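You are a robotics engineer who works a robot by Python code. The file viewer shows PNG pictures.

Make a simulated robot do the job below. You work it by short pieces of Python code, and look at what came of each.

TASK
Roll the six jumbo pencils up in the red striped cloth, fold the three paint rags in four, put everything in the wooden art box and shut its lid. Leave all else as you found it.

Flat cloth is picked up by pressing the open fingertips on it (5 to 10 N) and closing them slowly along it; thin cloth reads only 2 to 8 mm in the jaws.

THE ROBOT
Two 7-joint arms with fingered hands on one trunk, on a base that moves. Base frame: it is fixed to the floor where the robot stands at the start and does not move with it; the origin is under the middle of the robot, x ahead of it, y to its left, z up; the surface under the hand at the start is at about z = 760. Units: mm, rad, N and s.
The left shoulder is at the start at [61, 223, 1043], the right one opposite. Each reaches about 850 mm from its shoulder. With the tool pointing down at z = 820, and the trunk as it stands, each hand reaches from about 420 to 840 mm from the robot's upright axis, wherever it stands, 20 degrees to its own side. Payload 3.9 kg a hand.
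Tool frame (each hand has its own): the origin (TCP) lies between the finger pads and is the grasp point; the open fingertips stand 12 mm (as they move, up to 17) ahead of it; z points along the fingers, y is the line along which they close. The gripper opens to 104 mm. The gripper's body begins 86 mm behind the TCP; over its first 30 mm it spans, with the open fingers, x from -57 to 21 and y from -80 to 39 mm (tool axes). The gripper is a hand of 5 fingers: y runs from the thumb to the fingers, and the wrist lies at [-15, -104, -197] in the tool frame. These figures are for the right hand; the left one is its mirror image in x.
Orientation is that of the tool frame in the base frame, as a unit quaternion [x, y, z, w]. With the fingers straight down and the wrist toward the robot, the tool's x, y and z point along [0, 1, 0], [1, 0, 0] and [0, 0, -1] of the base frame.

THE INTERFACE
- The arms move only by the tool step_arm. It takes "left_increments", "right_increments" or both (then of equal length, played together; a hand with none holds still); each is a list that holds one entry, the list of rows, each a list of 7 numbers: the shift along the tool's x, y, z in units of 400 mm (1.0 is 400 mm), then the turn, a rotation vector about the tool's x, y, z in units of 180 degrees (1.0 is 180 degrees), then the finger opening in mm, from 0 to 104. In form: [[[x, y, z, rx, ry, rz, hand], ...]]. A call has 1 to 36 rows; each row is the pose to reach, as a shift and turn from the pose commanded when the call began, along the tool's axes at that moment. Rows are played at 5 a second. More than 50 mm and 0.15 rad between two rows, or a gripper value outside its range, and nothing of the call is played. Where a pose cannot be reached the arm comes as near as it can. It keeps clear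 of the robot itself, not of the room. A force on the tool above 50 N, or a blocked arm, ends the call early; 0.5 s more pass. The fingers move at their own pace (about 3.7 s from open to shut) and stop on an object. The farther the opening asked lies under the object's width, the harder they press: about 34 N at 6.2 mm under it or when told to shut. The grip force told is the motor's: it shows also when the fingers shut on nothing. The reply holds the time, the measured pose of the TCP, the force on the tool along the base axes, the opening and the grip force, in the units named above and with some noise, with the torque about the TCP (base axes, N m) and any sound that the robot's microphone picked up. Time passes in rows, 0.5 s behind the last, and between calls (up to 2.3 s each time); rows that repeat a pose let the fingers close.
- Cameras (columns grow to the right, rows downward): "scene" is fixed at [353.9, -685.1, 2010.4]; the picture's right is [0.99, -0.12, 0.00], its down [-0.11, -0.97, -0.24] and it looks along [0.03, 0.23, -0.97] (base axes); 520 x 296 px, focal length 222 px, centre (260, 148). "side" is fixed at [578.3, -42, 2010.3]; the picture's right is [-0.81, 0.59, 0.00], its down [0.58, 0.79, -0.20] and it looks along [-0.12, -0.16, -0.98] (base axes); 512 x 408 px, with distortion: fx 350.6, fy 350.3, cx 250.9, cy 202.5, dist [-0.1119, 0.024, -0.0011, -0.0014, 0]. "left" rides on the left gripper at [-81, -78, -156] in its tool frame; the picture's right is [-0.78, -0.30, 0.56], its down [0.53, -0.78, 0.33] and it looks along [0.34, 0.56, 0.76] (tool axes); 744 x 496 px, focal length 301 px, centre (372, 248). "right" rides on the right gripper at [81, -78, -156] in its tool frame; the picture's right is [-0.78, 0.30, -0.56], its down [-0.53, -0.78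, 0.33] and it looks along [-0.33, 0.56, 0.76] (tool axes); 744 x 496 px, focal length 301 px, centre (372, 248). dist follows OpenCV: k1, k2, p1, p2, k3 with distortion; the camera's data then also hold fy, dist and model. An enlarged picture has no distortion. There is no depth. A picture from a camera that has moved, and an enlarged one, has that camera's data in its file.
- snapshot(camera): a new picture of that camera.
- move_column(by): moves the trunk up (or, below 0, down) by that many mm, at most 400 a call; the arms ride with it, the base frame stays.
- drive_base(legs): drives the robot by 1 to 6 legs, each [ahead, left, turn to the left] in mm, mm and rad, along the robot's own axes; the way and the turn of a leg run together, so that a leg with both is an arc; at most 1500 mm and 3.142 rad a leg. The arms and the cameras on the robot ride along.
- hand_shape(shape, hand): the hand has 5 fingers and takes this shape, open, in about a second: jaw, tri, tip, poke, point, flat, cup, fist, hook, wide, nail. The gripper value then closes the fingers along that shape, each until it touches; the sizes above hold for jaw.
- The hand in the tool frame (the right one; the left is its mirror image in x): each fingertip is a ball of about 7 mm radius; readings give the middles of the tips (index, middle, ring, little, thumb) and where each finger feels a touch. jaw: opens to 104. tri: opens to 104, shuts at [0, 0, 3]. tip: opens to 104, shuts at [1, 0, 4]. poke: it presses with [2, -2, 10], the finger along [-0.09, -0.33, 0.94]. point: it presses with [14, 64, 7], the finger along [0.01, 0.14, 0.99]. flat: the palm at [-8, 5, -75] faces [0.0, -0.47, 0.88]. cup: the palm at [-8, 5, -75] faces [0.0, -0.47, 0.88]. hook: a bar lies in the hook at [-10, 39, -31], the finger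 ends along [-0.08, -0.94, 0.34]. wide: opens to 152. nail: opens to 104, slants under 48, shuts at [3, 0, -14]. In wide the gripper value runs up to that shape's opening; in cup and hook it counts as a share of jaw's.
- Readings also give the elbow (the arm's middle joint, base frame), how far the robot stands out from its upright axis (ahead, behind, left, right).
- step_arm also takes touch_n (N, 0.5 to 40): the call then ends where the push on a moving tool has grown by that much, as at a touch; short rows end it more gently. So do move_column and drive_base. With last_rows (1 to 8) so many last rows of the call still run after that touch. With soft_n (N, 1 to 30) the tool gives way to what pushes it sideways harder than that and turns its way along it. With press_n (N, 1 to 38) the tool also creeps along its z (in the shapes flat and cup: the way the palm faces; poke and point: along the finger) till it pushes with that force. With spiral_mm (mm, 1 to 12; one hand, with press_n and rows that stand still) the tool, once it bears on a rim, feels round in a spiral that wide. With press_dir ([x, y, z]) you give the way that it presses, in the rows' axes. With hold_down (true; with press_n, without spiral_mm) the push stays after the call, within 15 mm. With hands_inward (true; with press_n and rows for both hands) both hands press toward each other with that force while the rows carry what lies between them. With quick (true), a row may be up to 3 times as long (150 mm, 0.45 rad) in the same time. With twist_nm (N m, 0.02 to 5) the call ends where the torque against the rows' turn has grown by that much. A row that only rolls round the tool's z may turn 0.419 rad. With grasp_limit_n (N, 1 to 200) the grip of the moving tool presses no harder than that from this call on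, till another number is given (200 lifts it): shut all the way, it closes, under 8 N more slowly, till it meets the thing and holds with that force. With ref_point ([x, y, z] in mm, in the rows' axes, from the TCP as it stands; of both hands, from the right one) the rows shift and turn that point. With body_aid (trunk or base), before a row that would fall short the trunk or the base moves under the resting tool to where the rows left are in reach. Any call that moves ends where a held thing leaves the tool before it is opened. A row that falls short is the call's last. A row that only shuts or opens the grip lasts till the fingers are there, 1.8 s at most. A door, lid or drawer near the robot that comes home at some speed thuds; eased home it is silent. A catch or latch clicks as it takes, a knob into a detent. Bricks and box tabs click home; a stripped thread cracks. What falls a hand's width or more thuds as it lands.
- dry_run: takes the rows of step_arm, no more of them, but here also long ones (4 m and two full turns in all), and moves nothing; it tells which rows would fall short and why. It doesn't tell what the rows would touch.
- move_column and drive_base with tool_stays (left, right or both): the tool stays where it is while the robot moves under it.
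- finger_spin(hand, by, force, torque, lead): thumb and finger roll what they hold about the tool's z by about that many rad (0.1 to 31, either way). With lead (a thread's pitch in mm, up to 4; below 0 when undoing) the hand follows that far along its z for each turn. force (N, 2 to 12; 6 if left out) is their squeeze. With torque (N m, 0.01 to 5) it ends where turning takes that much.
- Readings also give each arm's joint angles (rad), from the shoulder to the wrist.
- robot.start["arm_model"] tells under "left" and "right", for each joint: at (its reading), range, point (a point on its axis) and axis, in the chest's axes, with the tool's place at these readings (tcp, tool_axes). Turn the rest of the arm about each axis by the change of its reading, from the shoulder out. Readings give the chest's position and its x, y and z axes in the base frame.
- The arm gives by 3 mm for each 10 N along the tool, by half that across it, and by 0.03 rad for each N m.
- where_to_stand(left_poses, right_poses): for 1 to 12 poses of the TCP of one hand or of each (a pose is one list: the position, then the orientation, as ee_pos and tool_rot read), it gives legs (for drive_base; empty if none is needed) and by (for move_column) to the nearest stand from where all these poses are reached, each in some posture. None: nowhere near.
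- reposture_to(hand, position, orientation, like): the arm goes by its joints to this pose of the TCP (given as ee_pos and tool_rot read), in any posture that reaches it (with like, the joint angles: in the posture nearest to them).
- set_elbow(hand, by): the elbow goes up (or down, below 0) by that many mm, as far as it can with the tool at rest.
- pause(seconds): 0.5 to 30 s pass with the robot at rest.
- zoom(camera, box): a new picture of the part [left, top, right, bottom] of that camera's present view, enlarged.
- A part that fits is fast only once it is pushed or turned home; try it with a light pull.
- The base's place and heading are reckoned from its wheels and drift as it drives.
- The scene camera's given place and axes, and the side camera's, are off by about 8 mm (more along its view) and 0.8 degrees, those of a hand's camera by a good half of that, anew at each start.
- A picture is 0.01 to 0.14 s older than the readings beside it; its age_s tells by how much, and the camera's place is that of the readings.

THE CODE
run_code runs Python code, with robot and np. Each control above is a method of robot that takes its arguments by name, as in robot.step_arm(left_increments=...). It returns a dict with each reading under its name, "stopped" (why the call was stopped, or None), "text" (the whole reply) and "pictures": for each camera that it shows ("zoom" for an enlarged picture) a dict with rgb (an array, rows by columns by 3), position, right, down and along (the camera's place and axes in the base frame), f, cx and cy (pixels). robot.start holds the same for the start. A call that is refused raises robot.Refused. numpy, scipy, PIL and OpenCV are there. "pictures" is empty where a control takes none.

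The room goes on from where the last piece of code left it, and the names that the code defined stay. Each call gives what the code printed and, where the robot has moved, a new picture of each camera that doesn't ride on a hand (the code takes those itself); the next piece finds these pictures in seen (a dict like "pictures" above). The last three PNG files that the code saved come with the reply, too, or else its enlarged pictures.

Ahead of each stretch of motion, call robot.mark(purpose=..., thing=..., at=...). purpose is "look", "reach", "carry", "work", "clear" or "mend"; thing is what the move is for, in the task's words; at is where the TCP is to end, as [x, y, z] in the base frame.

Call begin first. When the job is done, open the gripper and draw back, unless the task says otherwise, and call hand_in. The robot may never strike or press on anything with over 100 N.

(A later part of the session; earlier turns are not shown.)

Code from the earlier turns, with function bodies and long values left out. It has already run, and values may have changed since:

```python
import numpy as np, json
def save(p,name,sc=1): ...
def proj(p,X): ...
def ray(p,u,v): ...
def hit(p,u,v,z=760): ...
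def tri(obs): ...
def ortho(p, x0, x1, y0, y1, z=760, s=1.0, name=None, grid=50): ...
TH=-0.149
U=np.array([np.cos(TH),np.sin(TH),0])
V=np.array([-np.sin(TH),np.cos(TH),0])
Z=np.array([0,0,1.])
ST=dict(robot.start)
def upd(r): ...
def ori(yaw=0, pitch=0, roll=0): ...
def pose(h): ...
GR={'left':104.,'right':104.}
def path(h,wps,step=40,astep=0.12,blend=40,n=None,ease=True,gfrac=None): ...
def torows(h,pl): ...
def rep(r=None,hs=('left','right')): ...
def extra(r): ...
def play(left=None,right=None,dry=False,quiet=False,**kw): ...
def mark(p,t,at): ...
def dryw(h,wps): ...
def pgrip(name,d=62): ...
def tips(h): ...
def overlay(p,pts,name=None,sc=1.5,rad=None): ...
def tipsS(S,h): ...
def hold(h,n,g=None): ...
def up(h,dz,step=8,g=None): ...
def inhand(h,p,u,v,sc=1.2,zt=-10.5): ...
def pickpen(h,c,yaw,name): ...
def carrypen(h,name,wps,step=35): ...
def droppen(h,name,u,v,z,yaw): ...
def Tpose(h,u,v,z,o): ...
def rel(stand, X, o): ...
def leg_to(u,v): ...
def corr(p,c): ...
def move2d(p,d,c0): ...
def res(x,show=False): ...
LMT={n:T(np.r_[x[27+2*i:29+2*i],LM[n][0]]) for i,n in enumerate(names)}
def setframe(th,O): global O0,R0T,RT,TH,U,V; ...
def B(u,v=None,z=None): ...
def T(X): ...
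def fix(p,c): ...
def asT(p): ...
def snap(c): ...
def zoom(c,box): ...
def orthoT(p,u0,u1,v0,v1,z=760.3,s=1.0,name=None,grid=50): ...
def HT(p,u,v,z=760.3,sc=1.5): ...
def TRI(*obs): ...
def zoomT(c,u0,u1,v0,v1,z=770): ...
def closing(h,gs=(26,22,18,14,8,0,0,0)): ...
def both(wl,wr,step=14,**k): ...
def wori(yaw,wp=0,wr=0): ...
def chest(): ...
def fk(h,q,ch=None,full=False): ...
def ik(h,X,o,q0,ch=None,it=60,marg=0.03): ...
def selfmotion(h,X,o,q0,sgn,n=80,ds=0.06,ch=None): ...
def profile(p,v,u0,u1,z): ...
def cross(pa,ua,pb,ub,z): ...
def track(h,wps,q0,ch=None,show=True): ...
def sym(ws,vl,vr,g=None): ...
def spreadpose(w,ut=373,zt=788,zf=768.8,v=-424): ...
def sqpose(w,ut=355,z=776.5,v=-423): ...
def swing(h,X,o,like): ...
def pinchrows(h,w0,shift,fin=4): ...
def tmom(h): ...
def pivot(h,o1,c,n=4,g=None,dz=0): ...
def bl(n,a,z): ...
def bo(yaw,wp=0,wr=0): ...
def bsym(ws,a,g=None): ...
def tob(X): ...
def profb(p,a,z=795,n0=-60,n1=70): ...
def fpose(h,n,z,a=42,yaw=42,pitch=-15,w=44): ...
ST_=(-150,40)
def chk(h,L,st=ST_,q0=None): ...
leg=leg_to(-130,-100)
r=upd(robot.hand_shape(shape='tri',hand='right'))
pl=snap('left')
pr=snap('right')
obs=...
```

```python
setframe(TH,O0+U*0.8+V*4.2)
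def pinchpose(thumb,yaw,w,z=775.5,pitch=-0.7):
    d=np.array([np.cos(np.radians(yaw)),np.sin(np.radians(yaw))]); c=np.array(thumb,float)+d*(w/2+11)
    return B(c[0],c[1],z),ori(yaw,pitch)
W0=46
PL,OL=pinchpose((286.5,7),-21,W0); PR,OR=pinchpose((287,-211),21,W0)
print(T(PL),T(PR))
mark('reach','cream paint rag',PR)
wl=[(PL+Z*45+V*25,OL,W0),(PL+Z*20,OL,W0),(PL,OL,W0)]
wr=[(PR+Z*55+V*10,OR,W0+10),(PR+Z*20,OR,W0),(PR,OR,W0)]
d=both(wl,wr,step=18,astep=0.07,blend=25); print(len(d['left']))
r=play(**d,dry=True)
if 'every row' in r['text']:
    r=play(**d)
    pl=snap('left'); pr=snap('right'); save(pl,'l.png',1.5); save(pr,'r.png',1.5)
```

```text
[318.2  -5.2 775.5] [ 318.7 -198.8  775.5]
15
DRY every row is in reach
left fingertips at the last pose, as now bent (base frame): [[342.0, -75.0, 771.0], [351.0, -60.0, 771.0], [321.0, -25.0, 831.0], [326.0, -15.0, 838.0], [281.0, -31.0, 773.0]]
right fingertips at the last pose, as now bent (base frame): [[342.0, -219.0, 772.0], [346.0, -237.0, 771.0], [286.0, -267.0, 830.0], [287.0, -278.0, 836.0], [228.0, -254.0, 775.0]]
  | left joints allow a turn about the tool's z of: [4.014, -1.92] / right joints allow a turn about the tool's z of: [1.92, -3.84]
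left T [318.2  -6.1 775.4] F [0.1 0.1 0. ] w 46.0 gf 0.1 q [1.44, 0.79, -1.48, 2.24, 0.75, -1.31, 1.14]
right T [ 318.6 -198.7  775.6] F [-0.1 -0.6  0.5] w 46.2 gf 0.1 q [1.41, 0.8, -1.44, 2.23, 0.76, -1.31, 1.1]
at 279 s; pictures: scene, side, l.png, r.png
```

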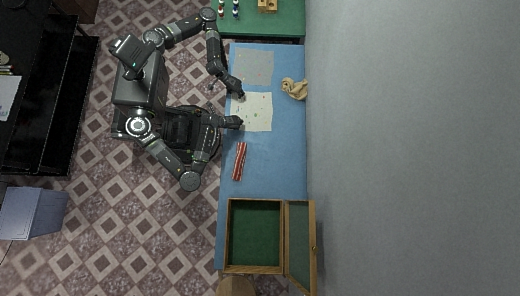

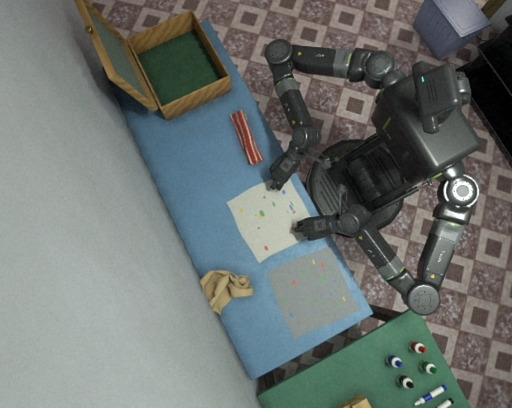

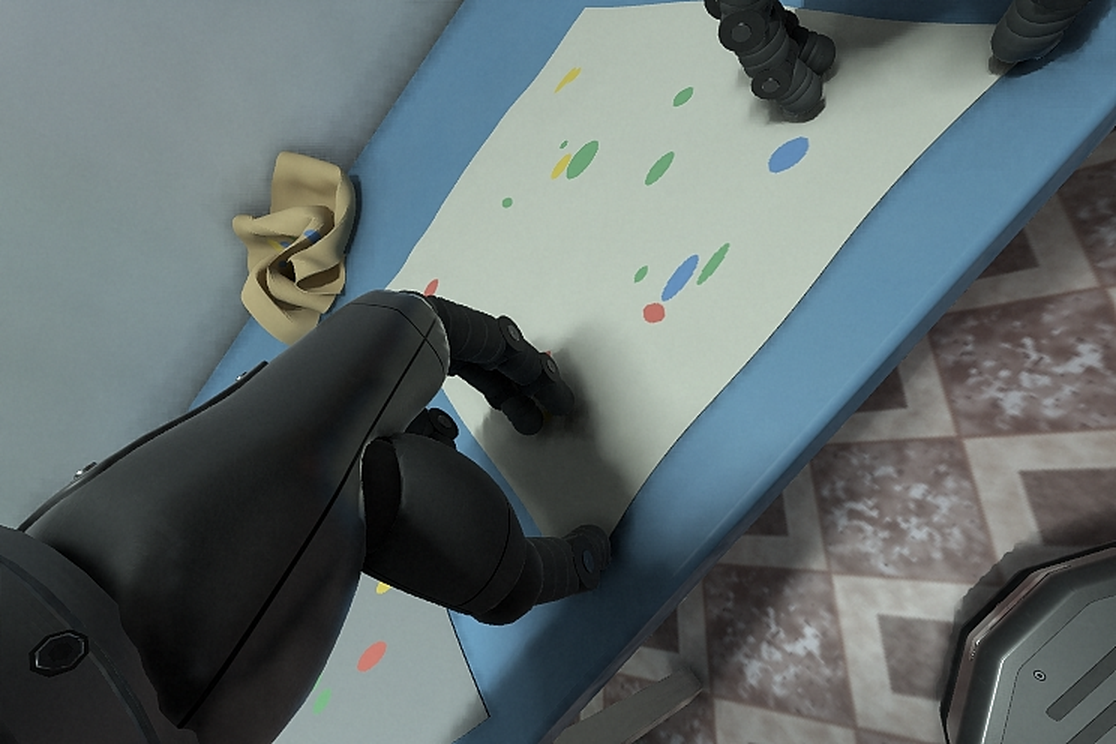

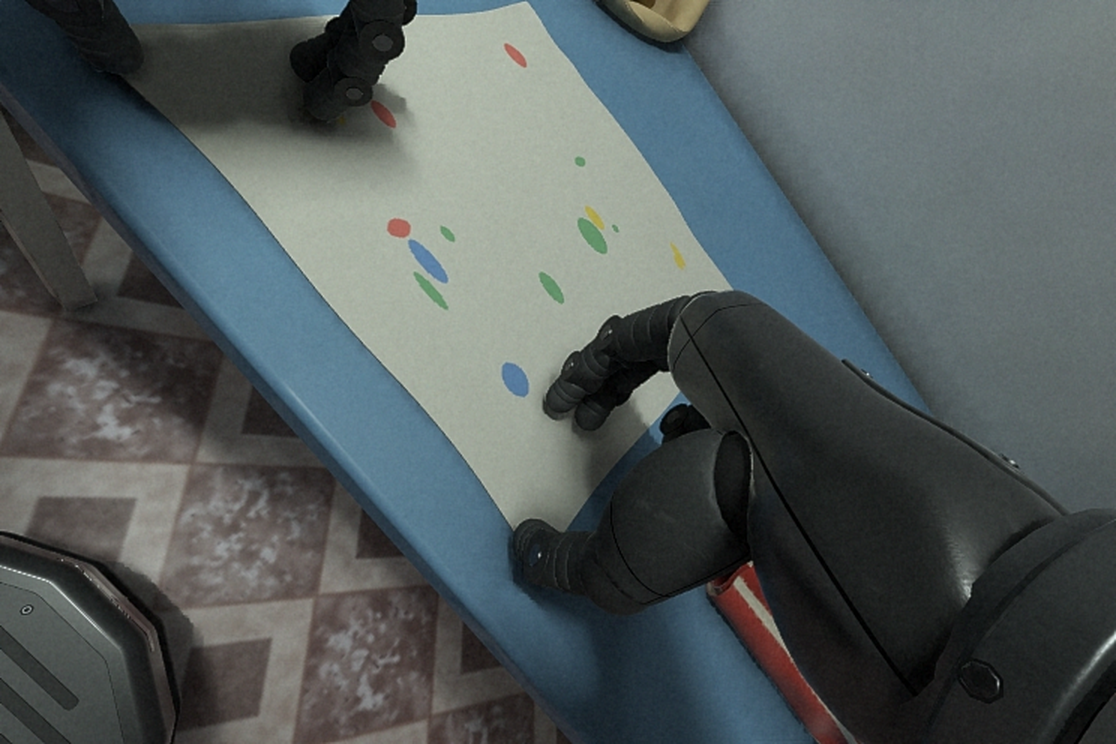

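```python
mark('work','cream paint rag',PR)
def prow(h,w0,k=1.0,pre=4):
    p,o=pose(h); y=o.apply([0,1,0]); y[2]=0
    return hold(h,pre,w0)+pinchrows(h,w0,y*k*(w0-3)/2)
r=play(left=prow('left',W0),right=prow('right',W0),press_n=7,grasp_limit_n=30)
pl=snap('left'); pr=snap('right'); save(pl,'l.png',1.5); save(pr,'r.png',1.5)
```

```text
| left joints allow a turn about the tool's z of: [3.84, -1.92] / right joints allow a turn about the tool's z of: [1.92, -3.84]
left T [339.  -14.2 771.1] F [-0.6  0.7  8.9] w 7.6 gf 30.2 q [1.44, 0.75, -1.47, 2.15, 0.75, -1.28, 1.1]
right T [ 339.2 -190.8  768.4] F [1.8 0.4 4.7] w 4.2 gf 30.2 q [1.4, 0.76, -1.44, 2.14, 0.76, -1.28, 1.06]
at 284 s; pictures: scene, side, l.png, r.png
```

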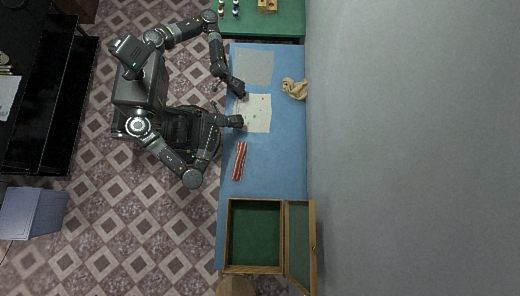

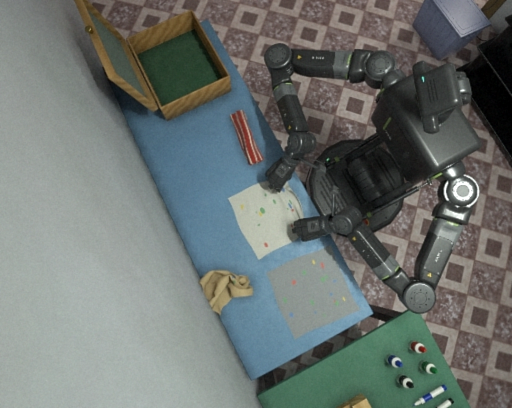

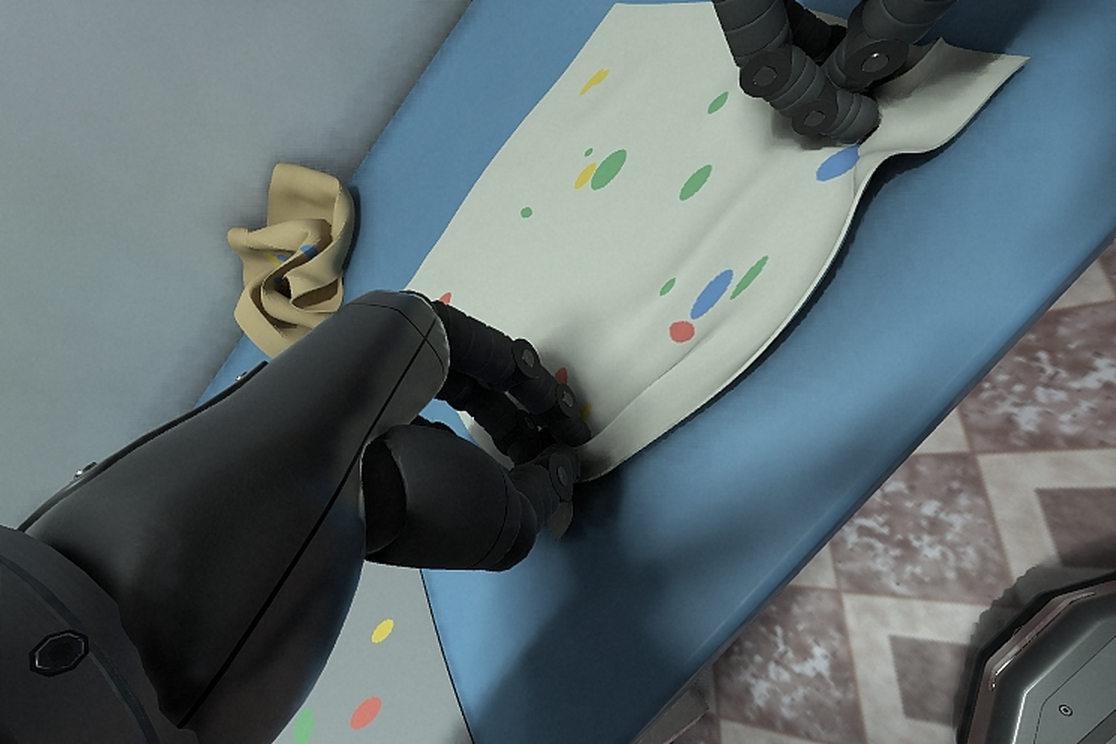

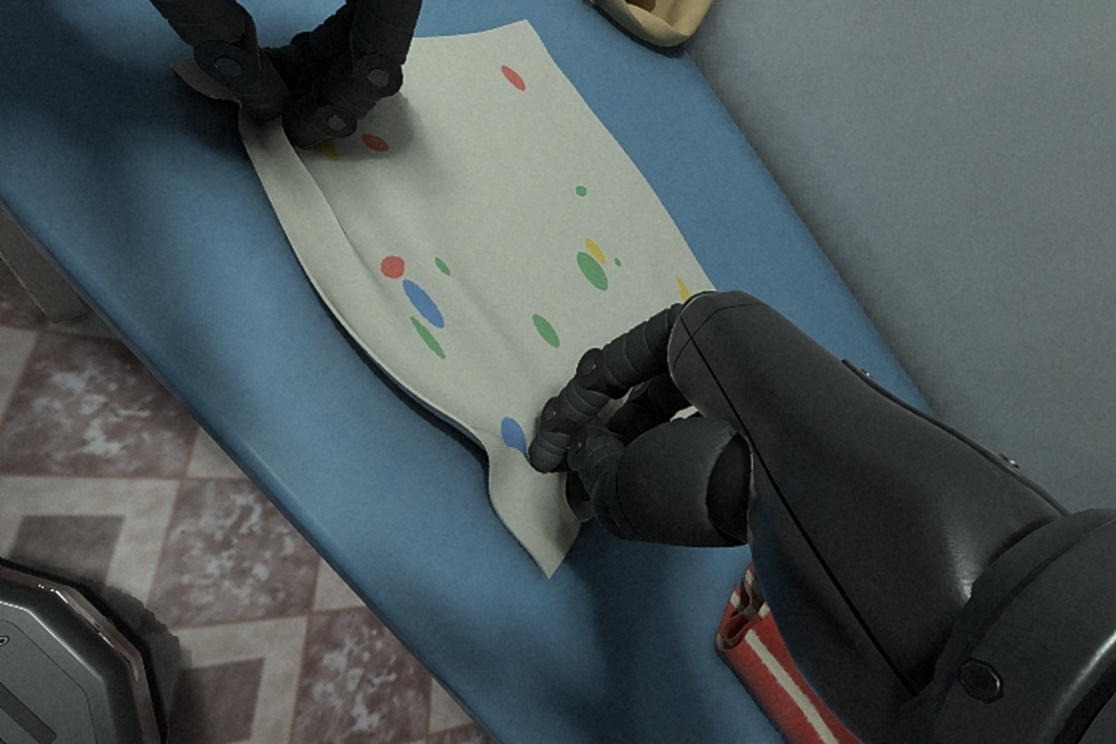

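```python
z1=zoom('left',[470,0,700,150]); save(z1,'a.png',1.5)
z2=zoom('right',[90,0,310,150]); save(z2,'b.png',1.5)
z3=zoom('right',[290,230,520,390]); save(z3,'c.png',1.5)
print(ST['left_fingertips'],ST['right_fingertips'])
```

```text
[[-10.6, 10.0, 3.3], [10.7, 6.0, 0.5], [24.4, -3.6, -66.7], [36.5, -6.8, -71.4], [-1.8, 0.7, -1.8]] [[9.3, 1.4, 1.3], [-11.4, 1.2, -2.5], [-25.2, -4.4, -65.5], [-37.2, -5.3, -70.1], [0.7, 11.9, -5.6]]
at 285 s; pictures: a.png, b.png, c.png
```

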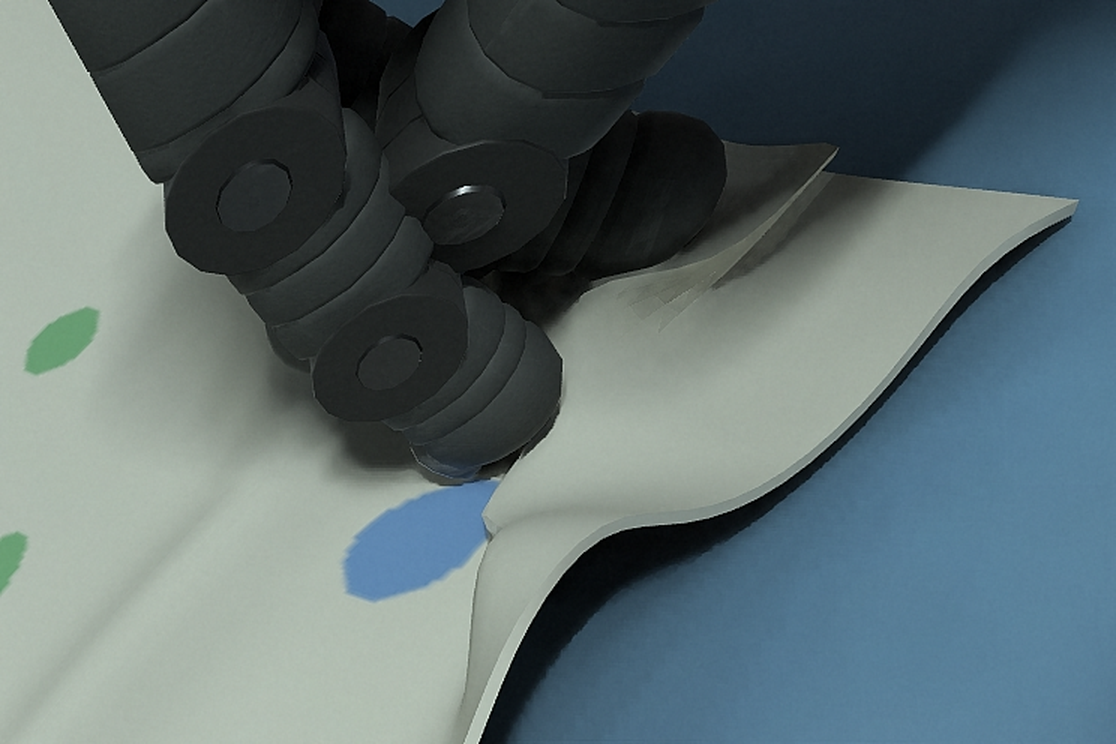

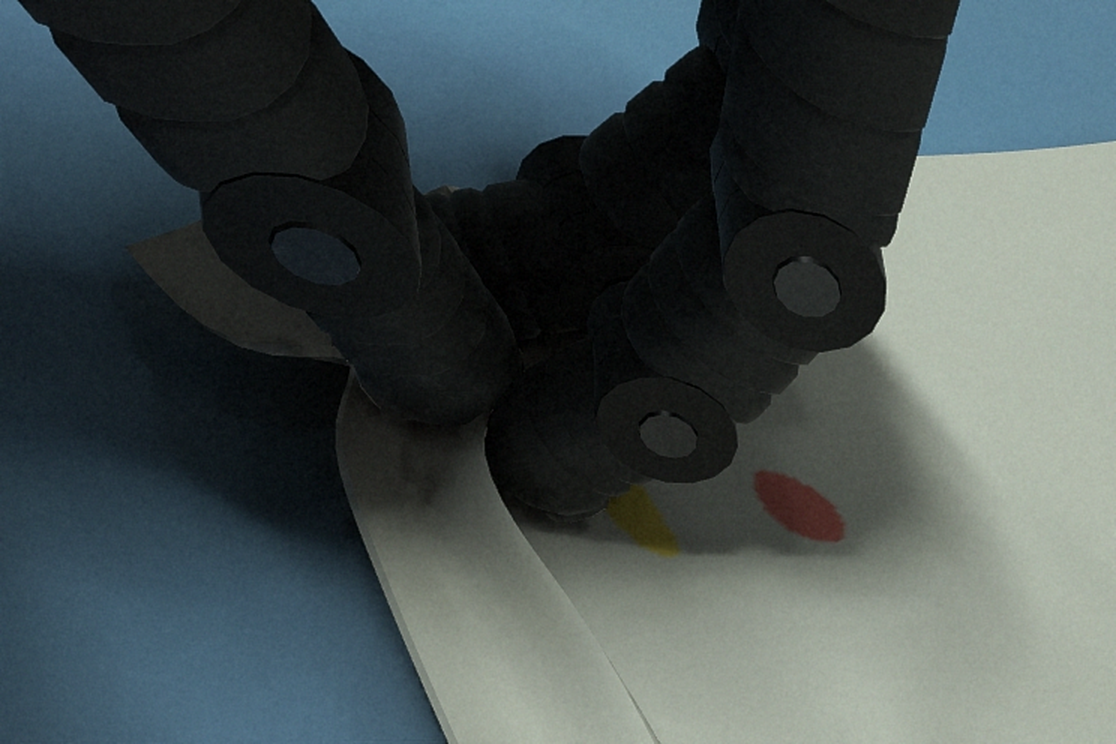

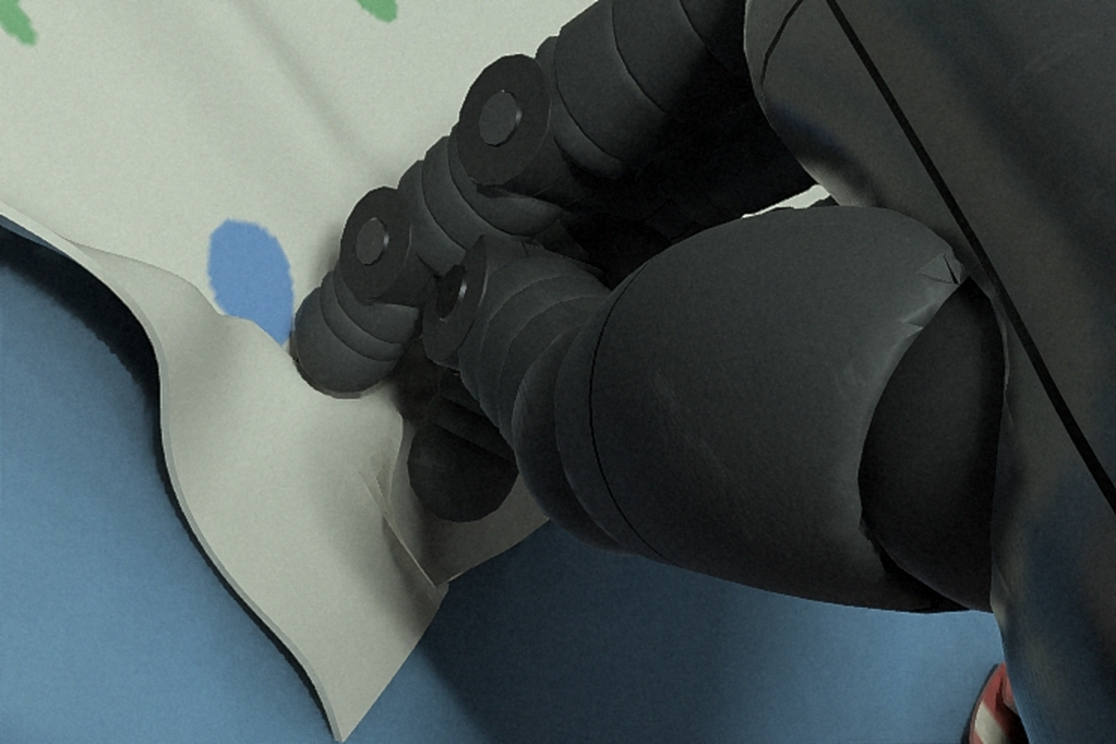

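```python
mark('work','cream paint rag',pose('right')[0]+Z*20)
r=play(left=up('left',20,5),right=up('right',20,5))
print(ST['left_fingertips'],ST['right_fingertips'])
pl=snap('left'); pr=snap('right'); save(pl,'l.png',1.5); save(pr,'r.png',1.5)
```

```text
| left joints allow a turn about the tool's z of: [3.84, -1.92] / right joints allow a turn about the tool's z of: [1.92, -3.84] / stopped in row 4 (right hand): the held thing left the tool; the commanded pose is now the measured one
STOPPED: stopped in row 4 (right hand): the held thing left the tool; the commanded pose is now the measured one
left T [338.5 -13.9 784.2] F [ 0.   0.2 -0.1] w 7.1 gf 30.1 q [1.46, 0.75, -1.45, 2.17, 0.79, -1.31, 1.09]
right T [ 338.  -191.4  783.2] F [ 0.2 -0.5  0.1] w 0.0 gf 29.9 q [1.43, 0.76, -1.41, 2.16, 0.8, -1.31, 1.06]
[[-10.0, 10.5, 4.0], [10.7, 6.0, 0.5], [24.4, -5.4, -66.6], [36.5, -6.8, -71.4], [-1.0, 2.0, -2.3]] [[9.6, 2.0, 2.8], [-9.2, -8.4, -0.7], [-25.2, -3.7, -64.4], [-37.2, -5.3, -70.1], [2.1, 16.2, -4.8]]
at 286 s; pictures: scene, side, l.png, r.png
```

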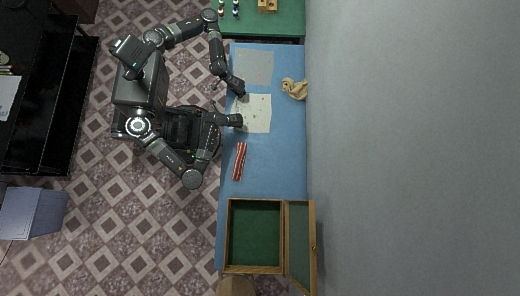

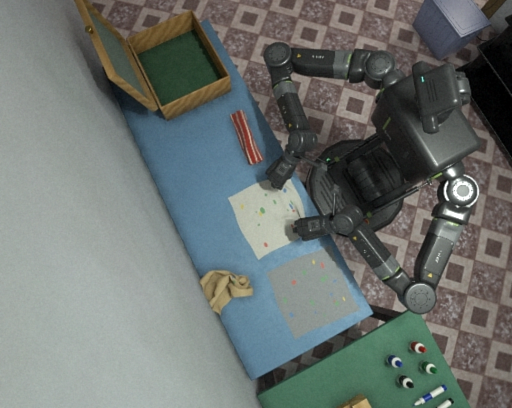

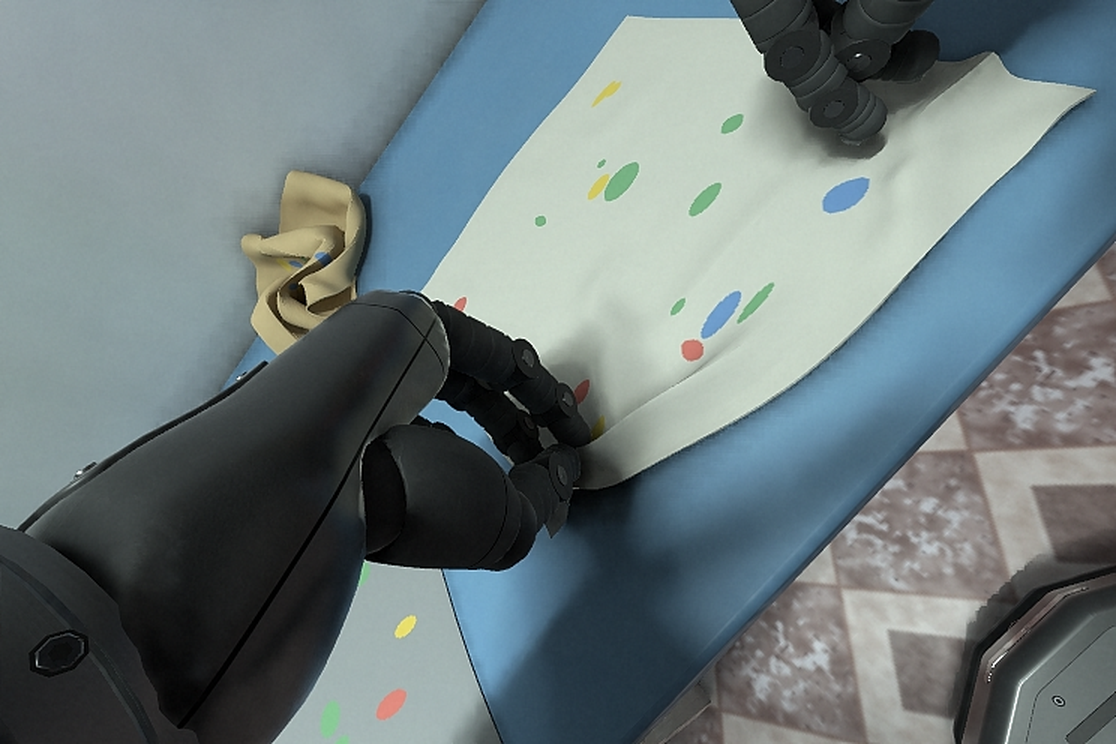

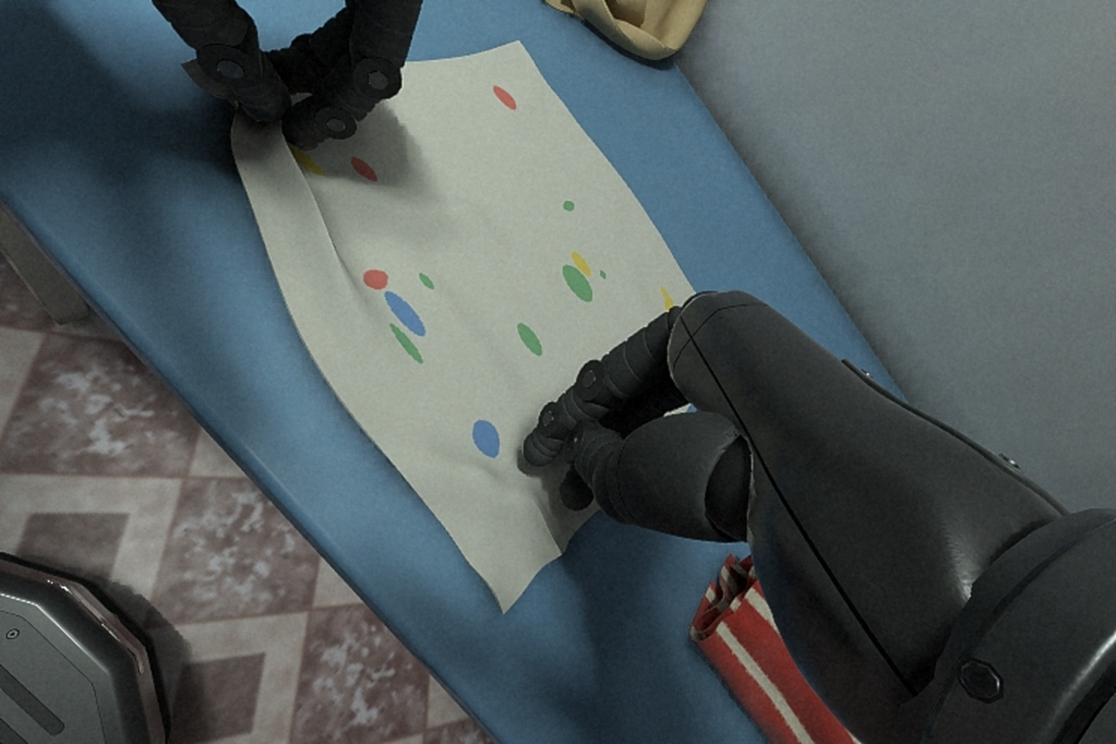

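```python
print('ridge end',TRI((pl,991,53,1.5),(pr,562,553,1.5)))
print('corner',TRI((pl,1096,90,1.5),(pr,505,613,1.5)))
print('blue',TRI((pl,846,194,1.5),(pr,486,438,1.5)))
print('FR',HT(pl,626,16),'FL',HT(pr,520,41))
print('left corner',TRI((pl,553,538,1.5),(pr,183,65,1.5)), 'yellow',TRI((pl,598,428,1.5),(pr,312,166,1.5)),'red',TRI((pl,582,388,1.5),(pr,364,169,1.5)))
a=orthoT(pl,240,560,-260,60,s=2.5,name='a.png'); b=orthoT(pr,240,560,-260,60,s=2.5,name='b.png')
z3=zoom('left',[500,0,744,160]); save(z3,'c.png',1.5)
```

```text
ridge end (array([ 316.2, -218.5,  774.3]), [0.038335518162959485, 0.038335518162932986])
corner (array([ 287. , -218. ,  764.8]), [0.3104947688017167, 0.31049476880182136])
blue (array([ 328.3, -164.6,  764.8]), [0.13537249875158675, 0.13537249875160456])
FR [ 530.3 -238.7  760.3] FL [538.9  14.  760.3]
left corner (array([326.1,   9.8, 774.2]), [0.3327318048612474, 0.3327318048614179]) yellow (array([345.6, -34.1, 767.7]), [0.2631707852733315, 0.2631707852732623]) red (array([364.5, -42.1, 768.7]), [0.4660786253803661, 0.46607862538036887])
at 286 s; pictures: a.png, b.png, c.png
```

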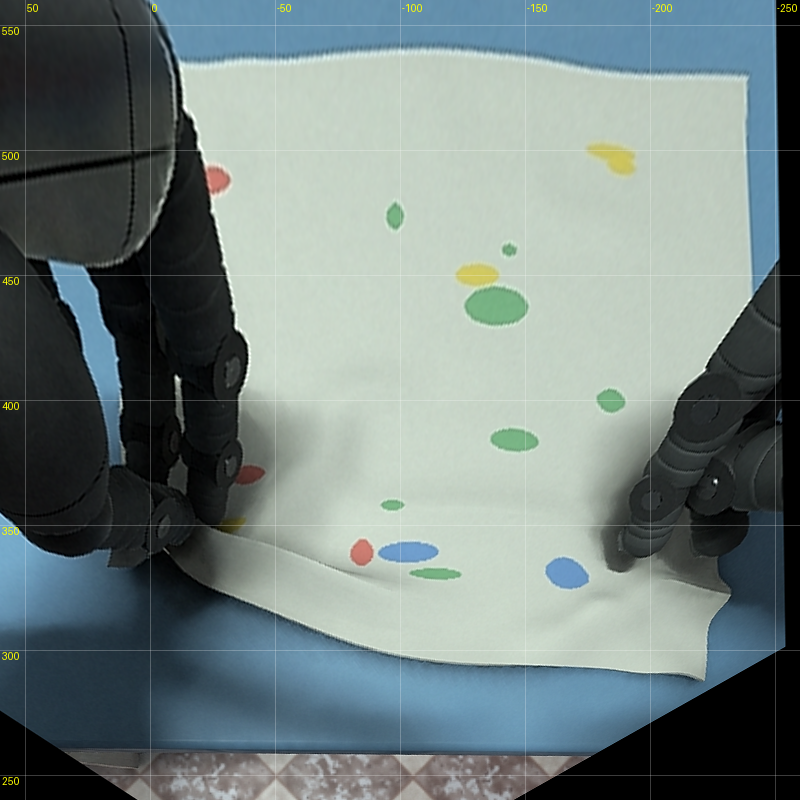

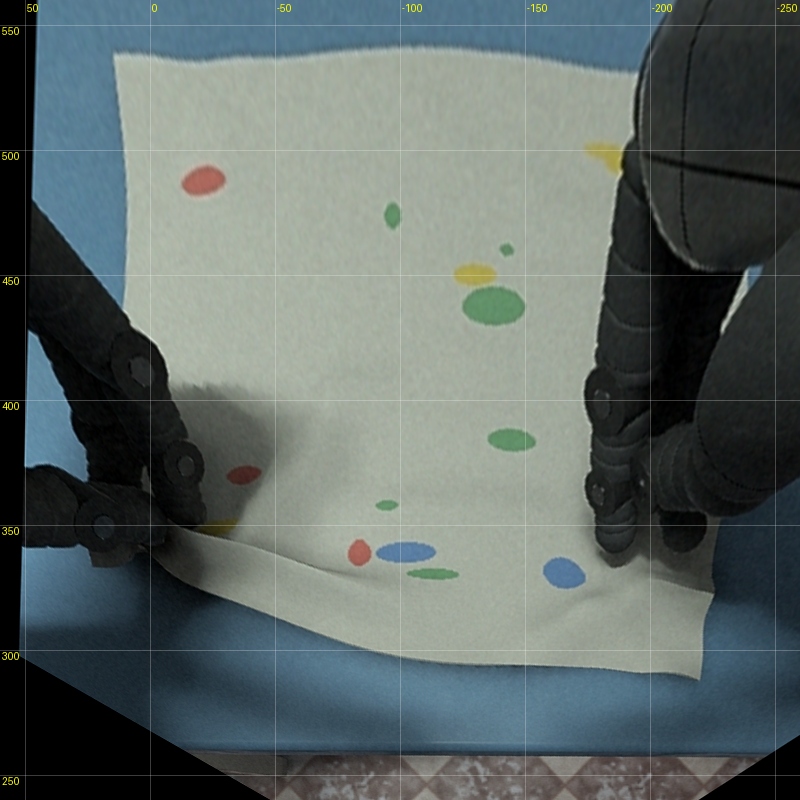

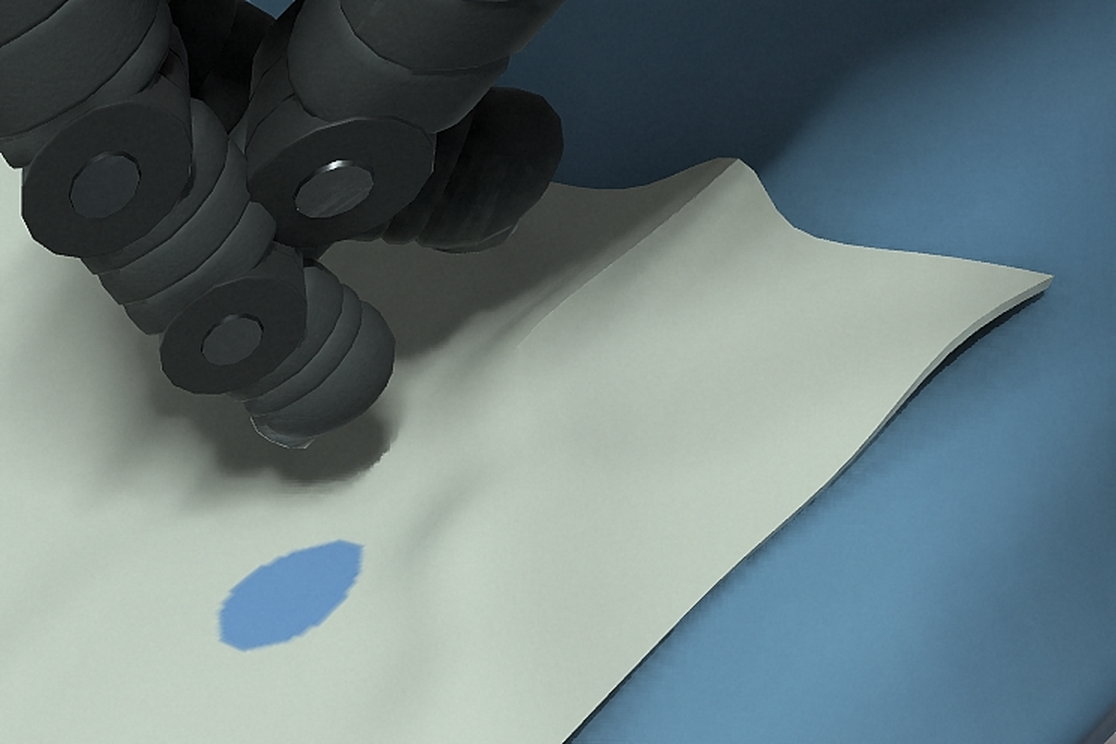

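```python
def toolray(h,pic,px,py,xpl):
    p,o=pose(h); d=pic['along']+pic['right']*(px/1.5-pic['cx'])/pic['f']+pic['down']*(py/1.5-pic['cy'])/pic['f']
    c=o.inv().apply(pic['position']-p); d=o.inv().apply(d); t=(xpl-c[0])/d[0]; return (c+t*d).round(1)
X=TRI((pl,561,473,1.5),(pr,228,68,1.5)); print(X); p,o=pose('left'); print('IP disc closed, tool',o.inv().apply(B(X[0])-p))
for xpl in(-7,-10):
  for w,px,py in[(0,561,473),(46,590,560),(60,594,578)]: print('L',w,toolray('left',pl,px,py,xpl))
for xpl in(7,10):
  for w,px,py in[(15,548,508),(46,537,555),(70,528,585),(104,519,600)]: print('R',w,toolray('right',pr,px,py,xpl))
```

```text
(array([321.8, -21.3, 805.9]), [0.9003058420189437, 0.9003058420189127])
IP disc closed, tool [-12.9 -13.2 -21.5]
L 0 [ -7.   -7.6 -11.4]
L 46 [ -7.  -39.1 -11.2]
L 60 [ -7.  -44.7 -12.5]
L 0 [-10.  -10.2 -17. ]
L 46 [-10.  -40.4 -16.8]
L 60 [-10.  -45.8 -18. ]
R 15 [  7.  -24.2 -12.7]
R 46 [  7.  -40.9 -15.4]
R 70 [  7.  -50.4 -15.7]
R 104 [  7.  -55.  -13.1]
R 15 [ 10.  -26.2 -18.1]
R 46 [ 10.  -42.2 -20.8]
R 70 [ 10.  -51.4 -21.1]
R 104 [ 10.  -55.8 -18.6]
at 286 s; pictures: none, as the robot has not moved
```

```python
W1=42
PR,OR=pinchpose((293,-213),8,W1)
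mark('mend','cream paint rag',PR)
p,o=pose('right'); GR['right']=0
rows=path('right',[(p+Z*8,None,14),(PR+Z*17,OR,W1),(PR,OR,W1)],step=6,astep=0.05,blend=6,n=11)
r=play(right=rows,dry=True)
if 'every row' in r['text']:
    r=play(right=rows)
    z3=zoom('left',[470,0,744,180]); save(z3,'c.png',1.5); pr=snap('right'); save(pr,'r.png',1.5)
```

```text
DRY every row is in reach
right fingertips at the last pose, as now bent (base frame): [[293.0, -242.0, 772.0], [285.0, -261.0, 777.0], [288.0, -277.0, 840.0], [286.0, -288.0, 845.0], [308.0, -251.0, 780.0]]
  | right joints allow a turn about the tool's z of: [1.745, -4.014]
right T [ 324.4 -209.   775.2] F [ 0.3 -0.6  0. ] w 42.6 gf 0.0 q [1.39, 0.76, -1.41, 2.23, 0.69, -1.48, 1.3]
at 289 s; pictures: scene, side, c.png, r.png
```

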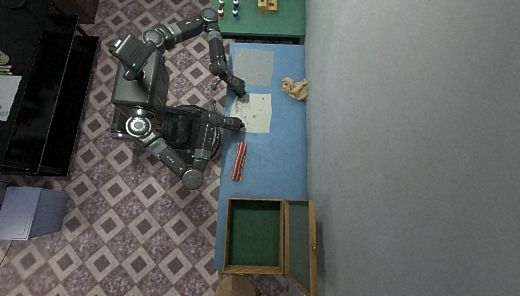

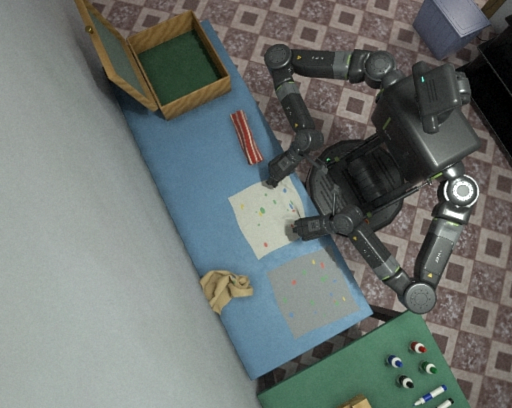

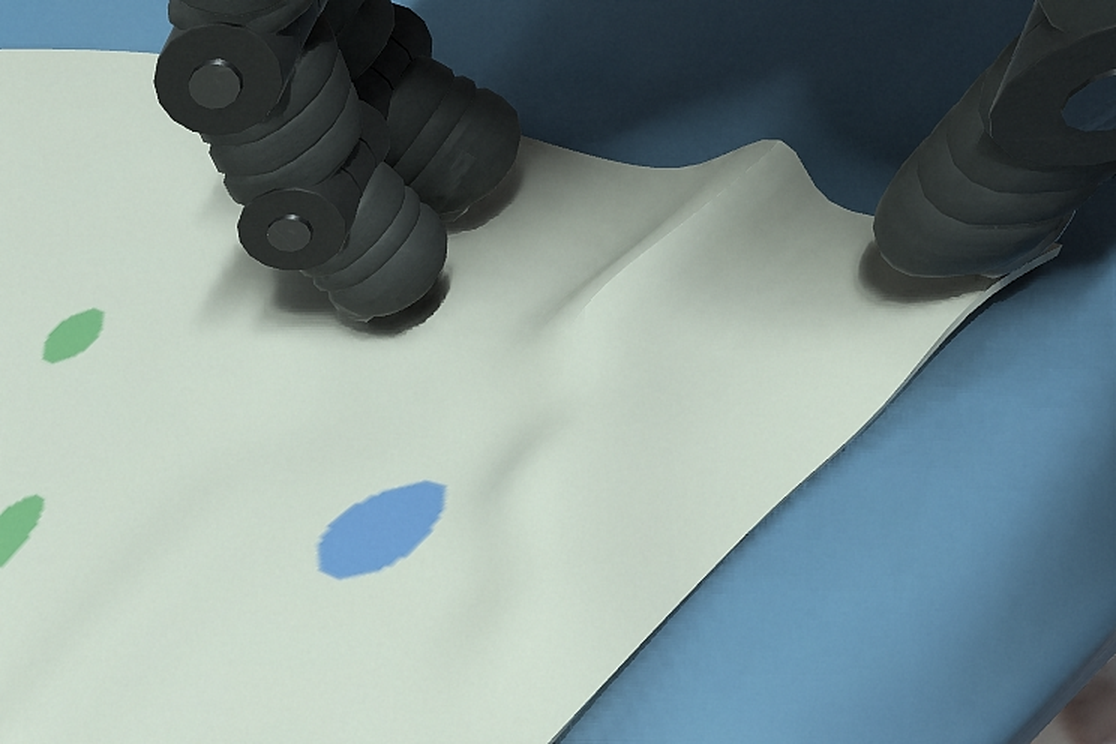

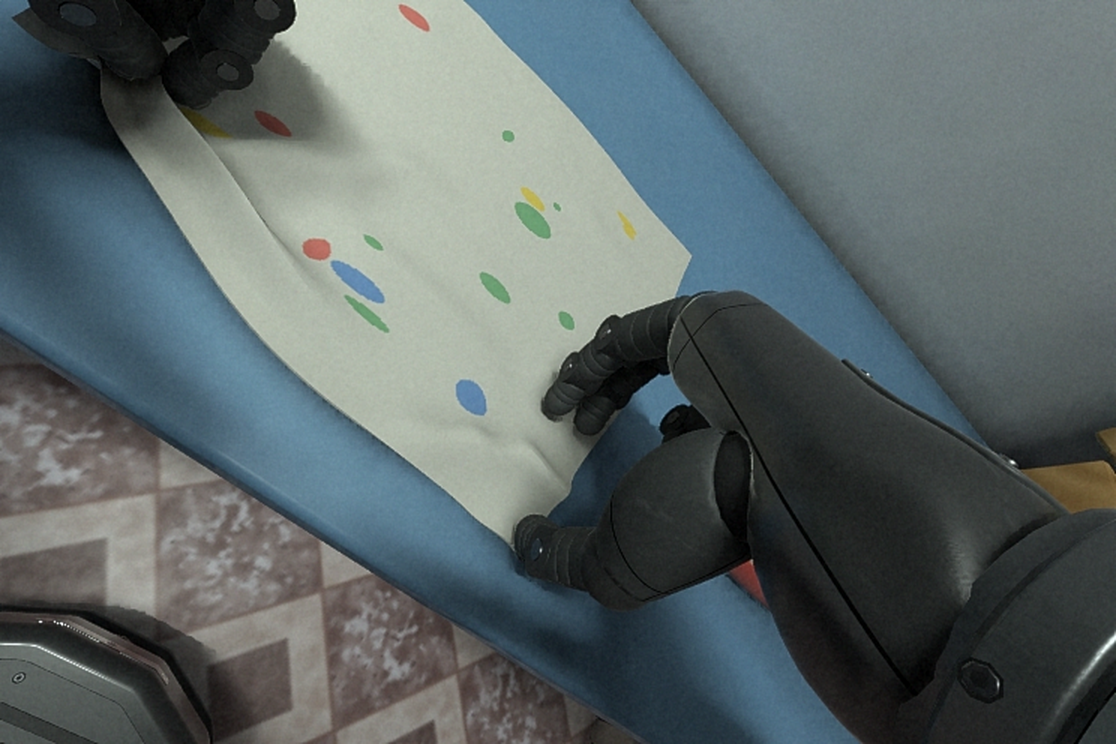

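```python
p,o=pose('right'); y=o.apply([0,1,0]); y[2]=0
rows=hold('right',4,W1)+[(p-y*(W1-w)/2,o,w) for w in (38,34,30,26,22)]
r=play(right=rows,press_n=7,grasp_limit_n=30)
print(ST['right_fingertips'],r.get('right_touch'))
z3=zoom('left',[470,0,744,180]); save(z3,'c.png',1.5); pr=snap('right'); save(pr,'r.png',1.5)
```

```text
| right joints allow a turn about the tool's z of: [1.571, -4.189]
right T [ 315.1 -209.5  771.9] F [-0.1 -1.5 10.9] w 19.7 gf 0.1 q [1.36, 0.77, -1.42, 2.26, 0.66, -1.49, 1.31]
[[8.5, 17.5, 3.7], [-8.7, 17.5, 4.2], [-24.9, -7.5, -56.1], [-35.4, -8.0, -63.1], [-0.1, -18.0, 2.9]] None
at 291 s; pictures: scene, side, c.png, r.png
```

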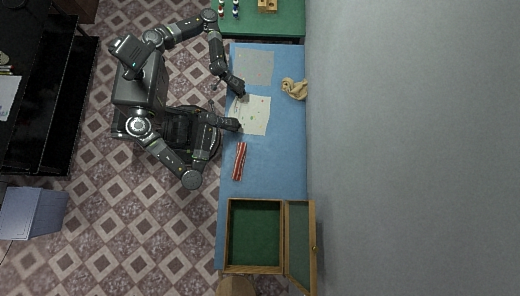

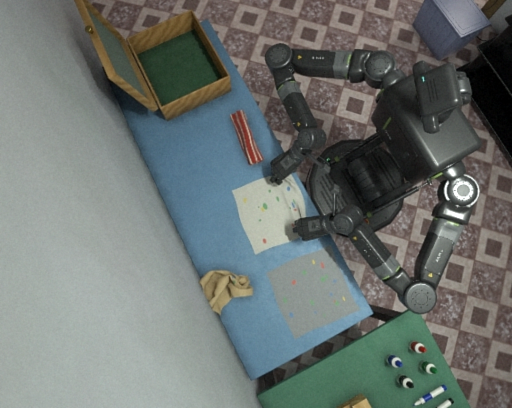

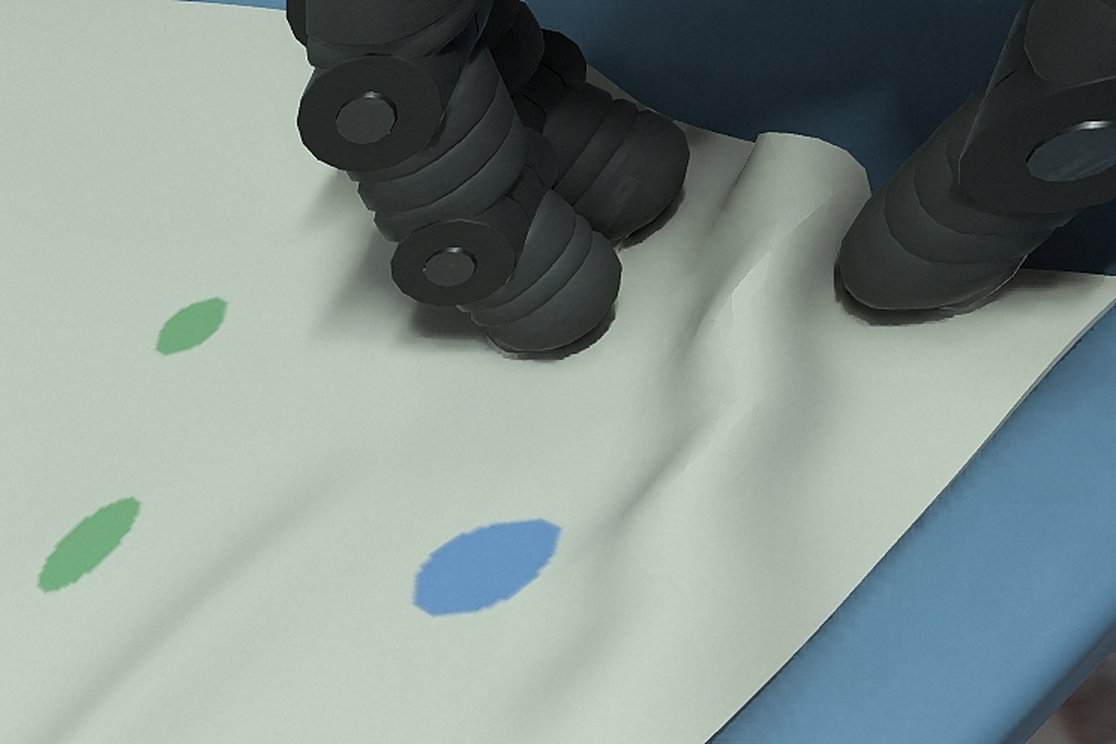

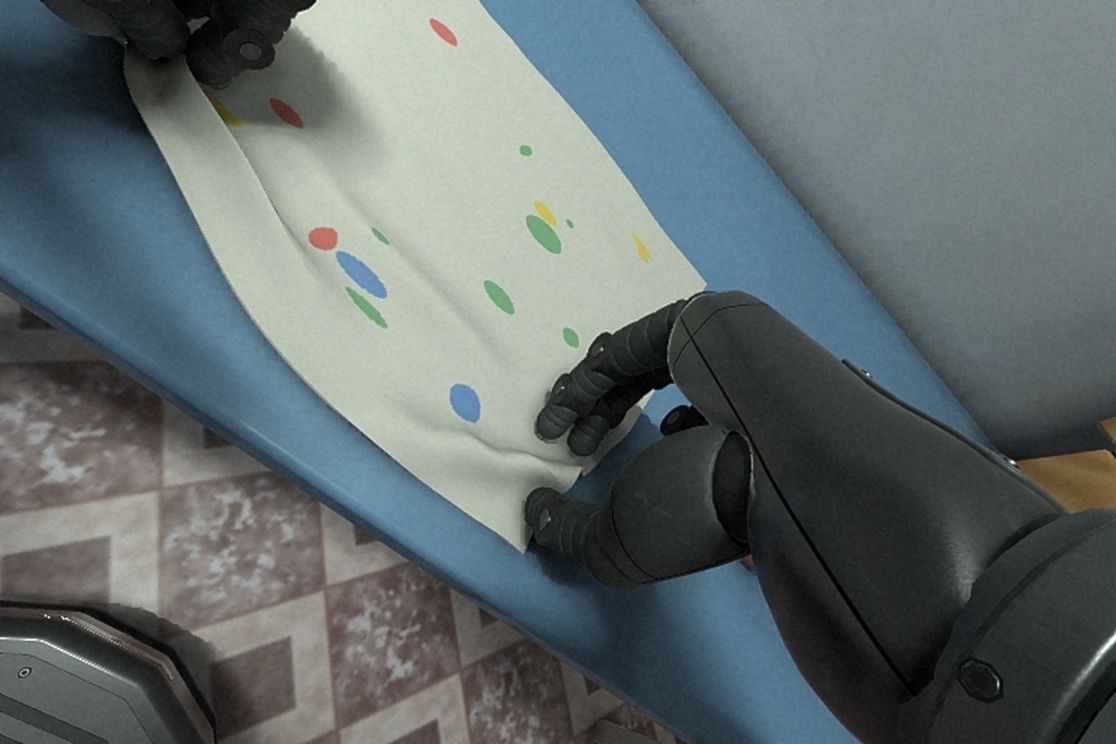

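```python
p,o=pose('right')
rows=[(p+y*s,o,w) for w,s in ((16,1),(12,2),(7,3),(0,4),(0,4),(0,4),(0,4))]
r=play(right=rows,press_n=7,grasp_limit_n=15)
print(ST['right_fingertips'],r.get('right_touch'))
z3=zoom('left',[470,0,744,180]); save(z3,'a.png',1.5)
r=play(right=up('right',18,5))
print(ST['right_fingertips'],r.get('right_touch'))
z3=zoom('left',[470,0,744,180]); save(z3,'c.png',1.5); pr=snap('right'); save(pr,'r.png',1.5)
```

```text
| right joints allow a turn about the tool's z of: [1.571, -4.189]
right T [ 318.5 -208.4  770.8] F [-0.7 -0.2  7.1] w 9.9 gf 15.1 q [1.36, 0.76, -1.42, 2.25, 0.67, -1.48, 1.31]
[[7.7, 9.5, 3.5], [-8.9, 9.9, 2.7], [-25.5, -5.6, -64.7], [-37.3, -4.7, -71.0], [0.8, -6.4, -0.3]] None
  | right joints allow a turn about the tool's z of: [1.571, -4.189]
right T [ 318.3 -209.8  785.8] F [ 0.  -0.8 -0.2] w 9.7 gf 15.0 q [1.39, 0.76, -1.39, 2.26, 0.72, -1.51, 1.3]
[[7.7, 9.5, 3.5], [-8.8, 9.2, 1.9], [-24.5, -4.0, -64.6], [-37.3, -4.7, -71.0], [1.1, -4.4, -0.4]] None
at 295 s; pictures: scene, side, a.png, c.png, r.png
```

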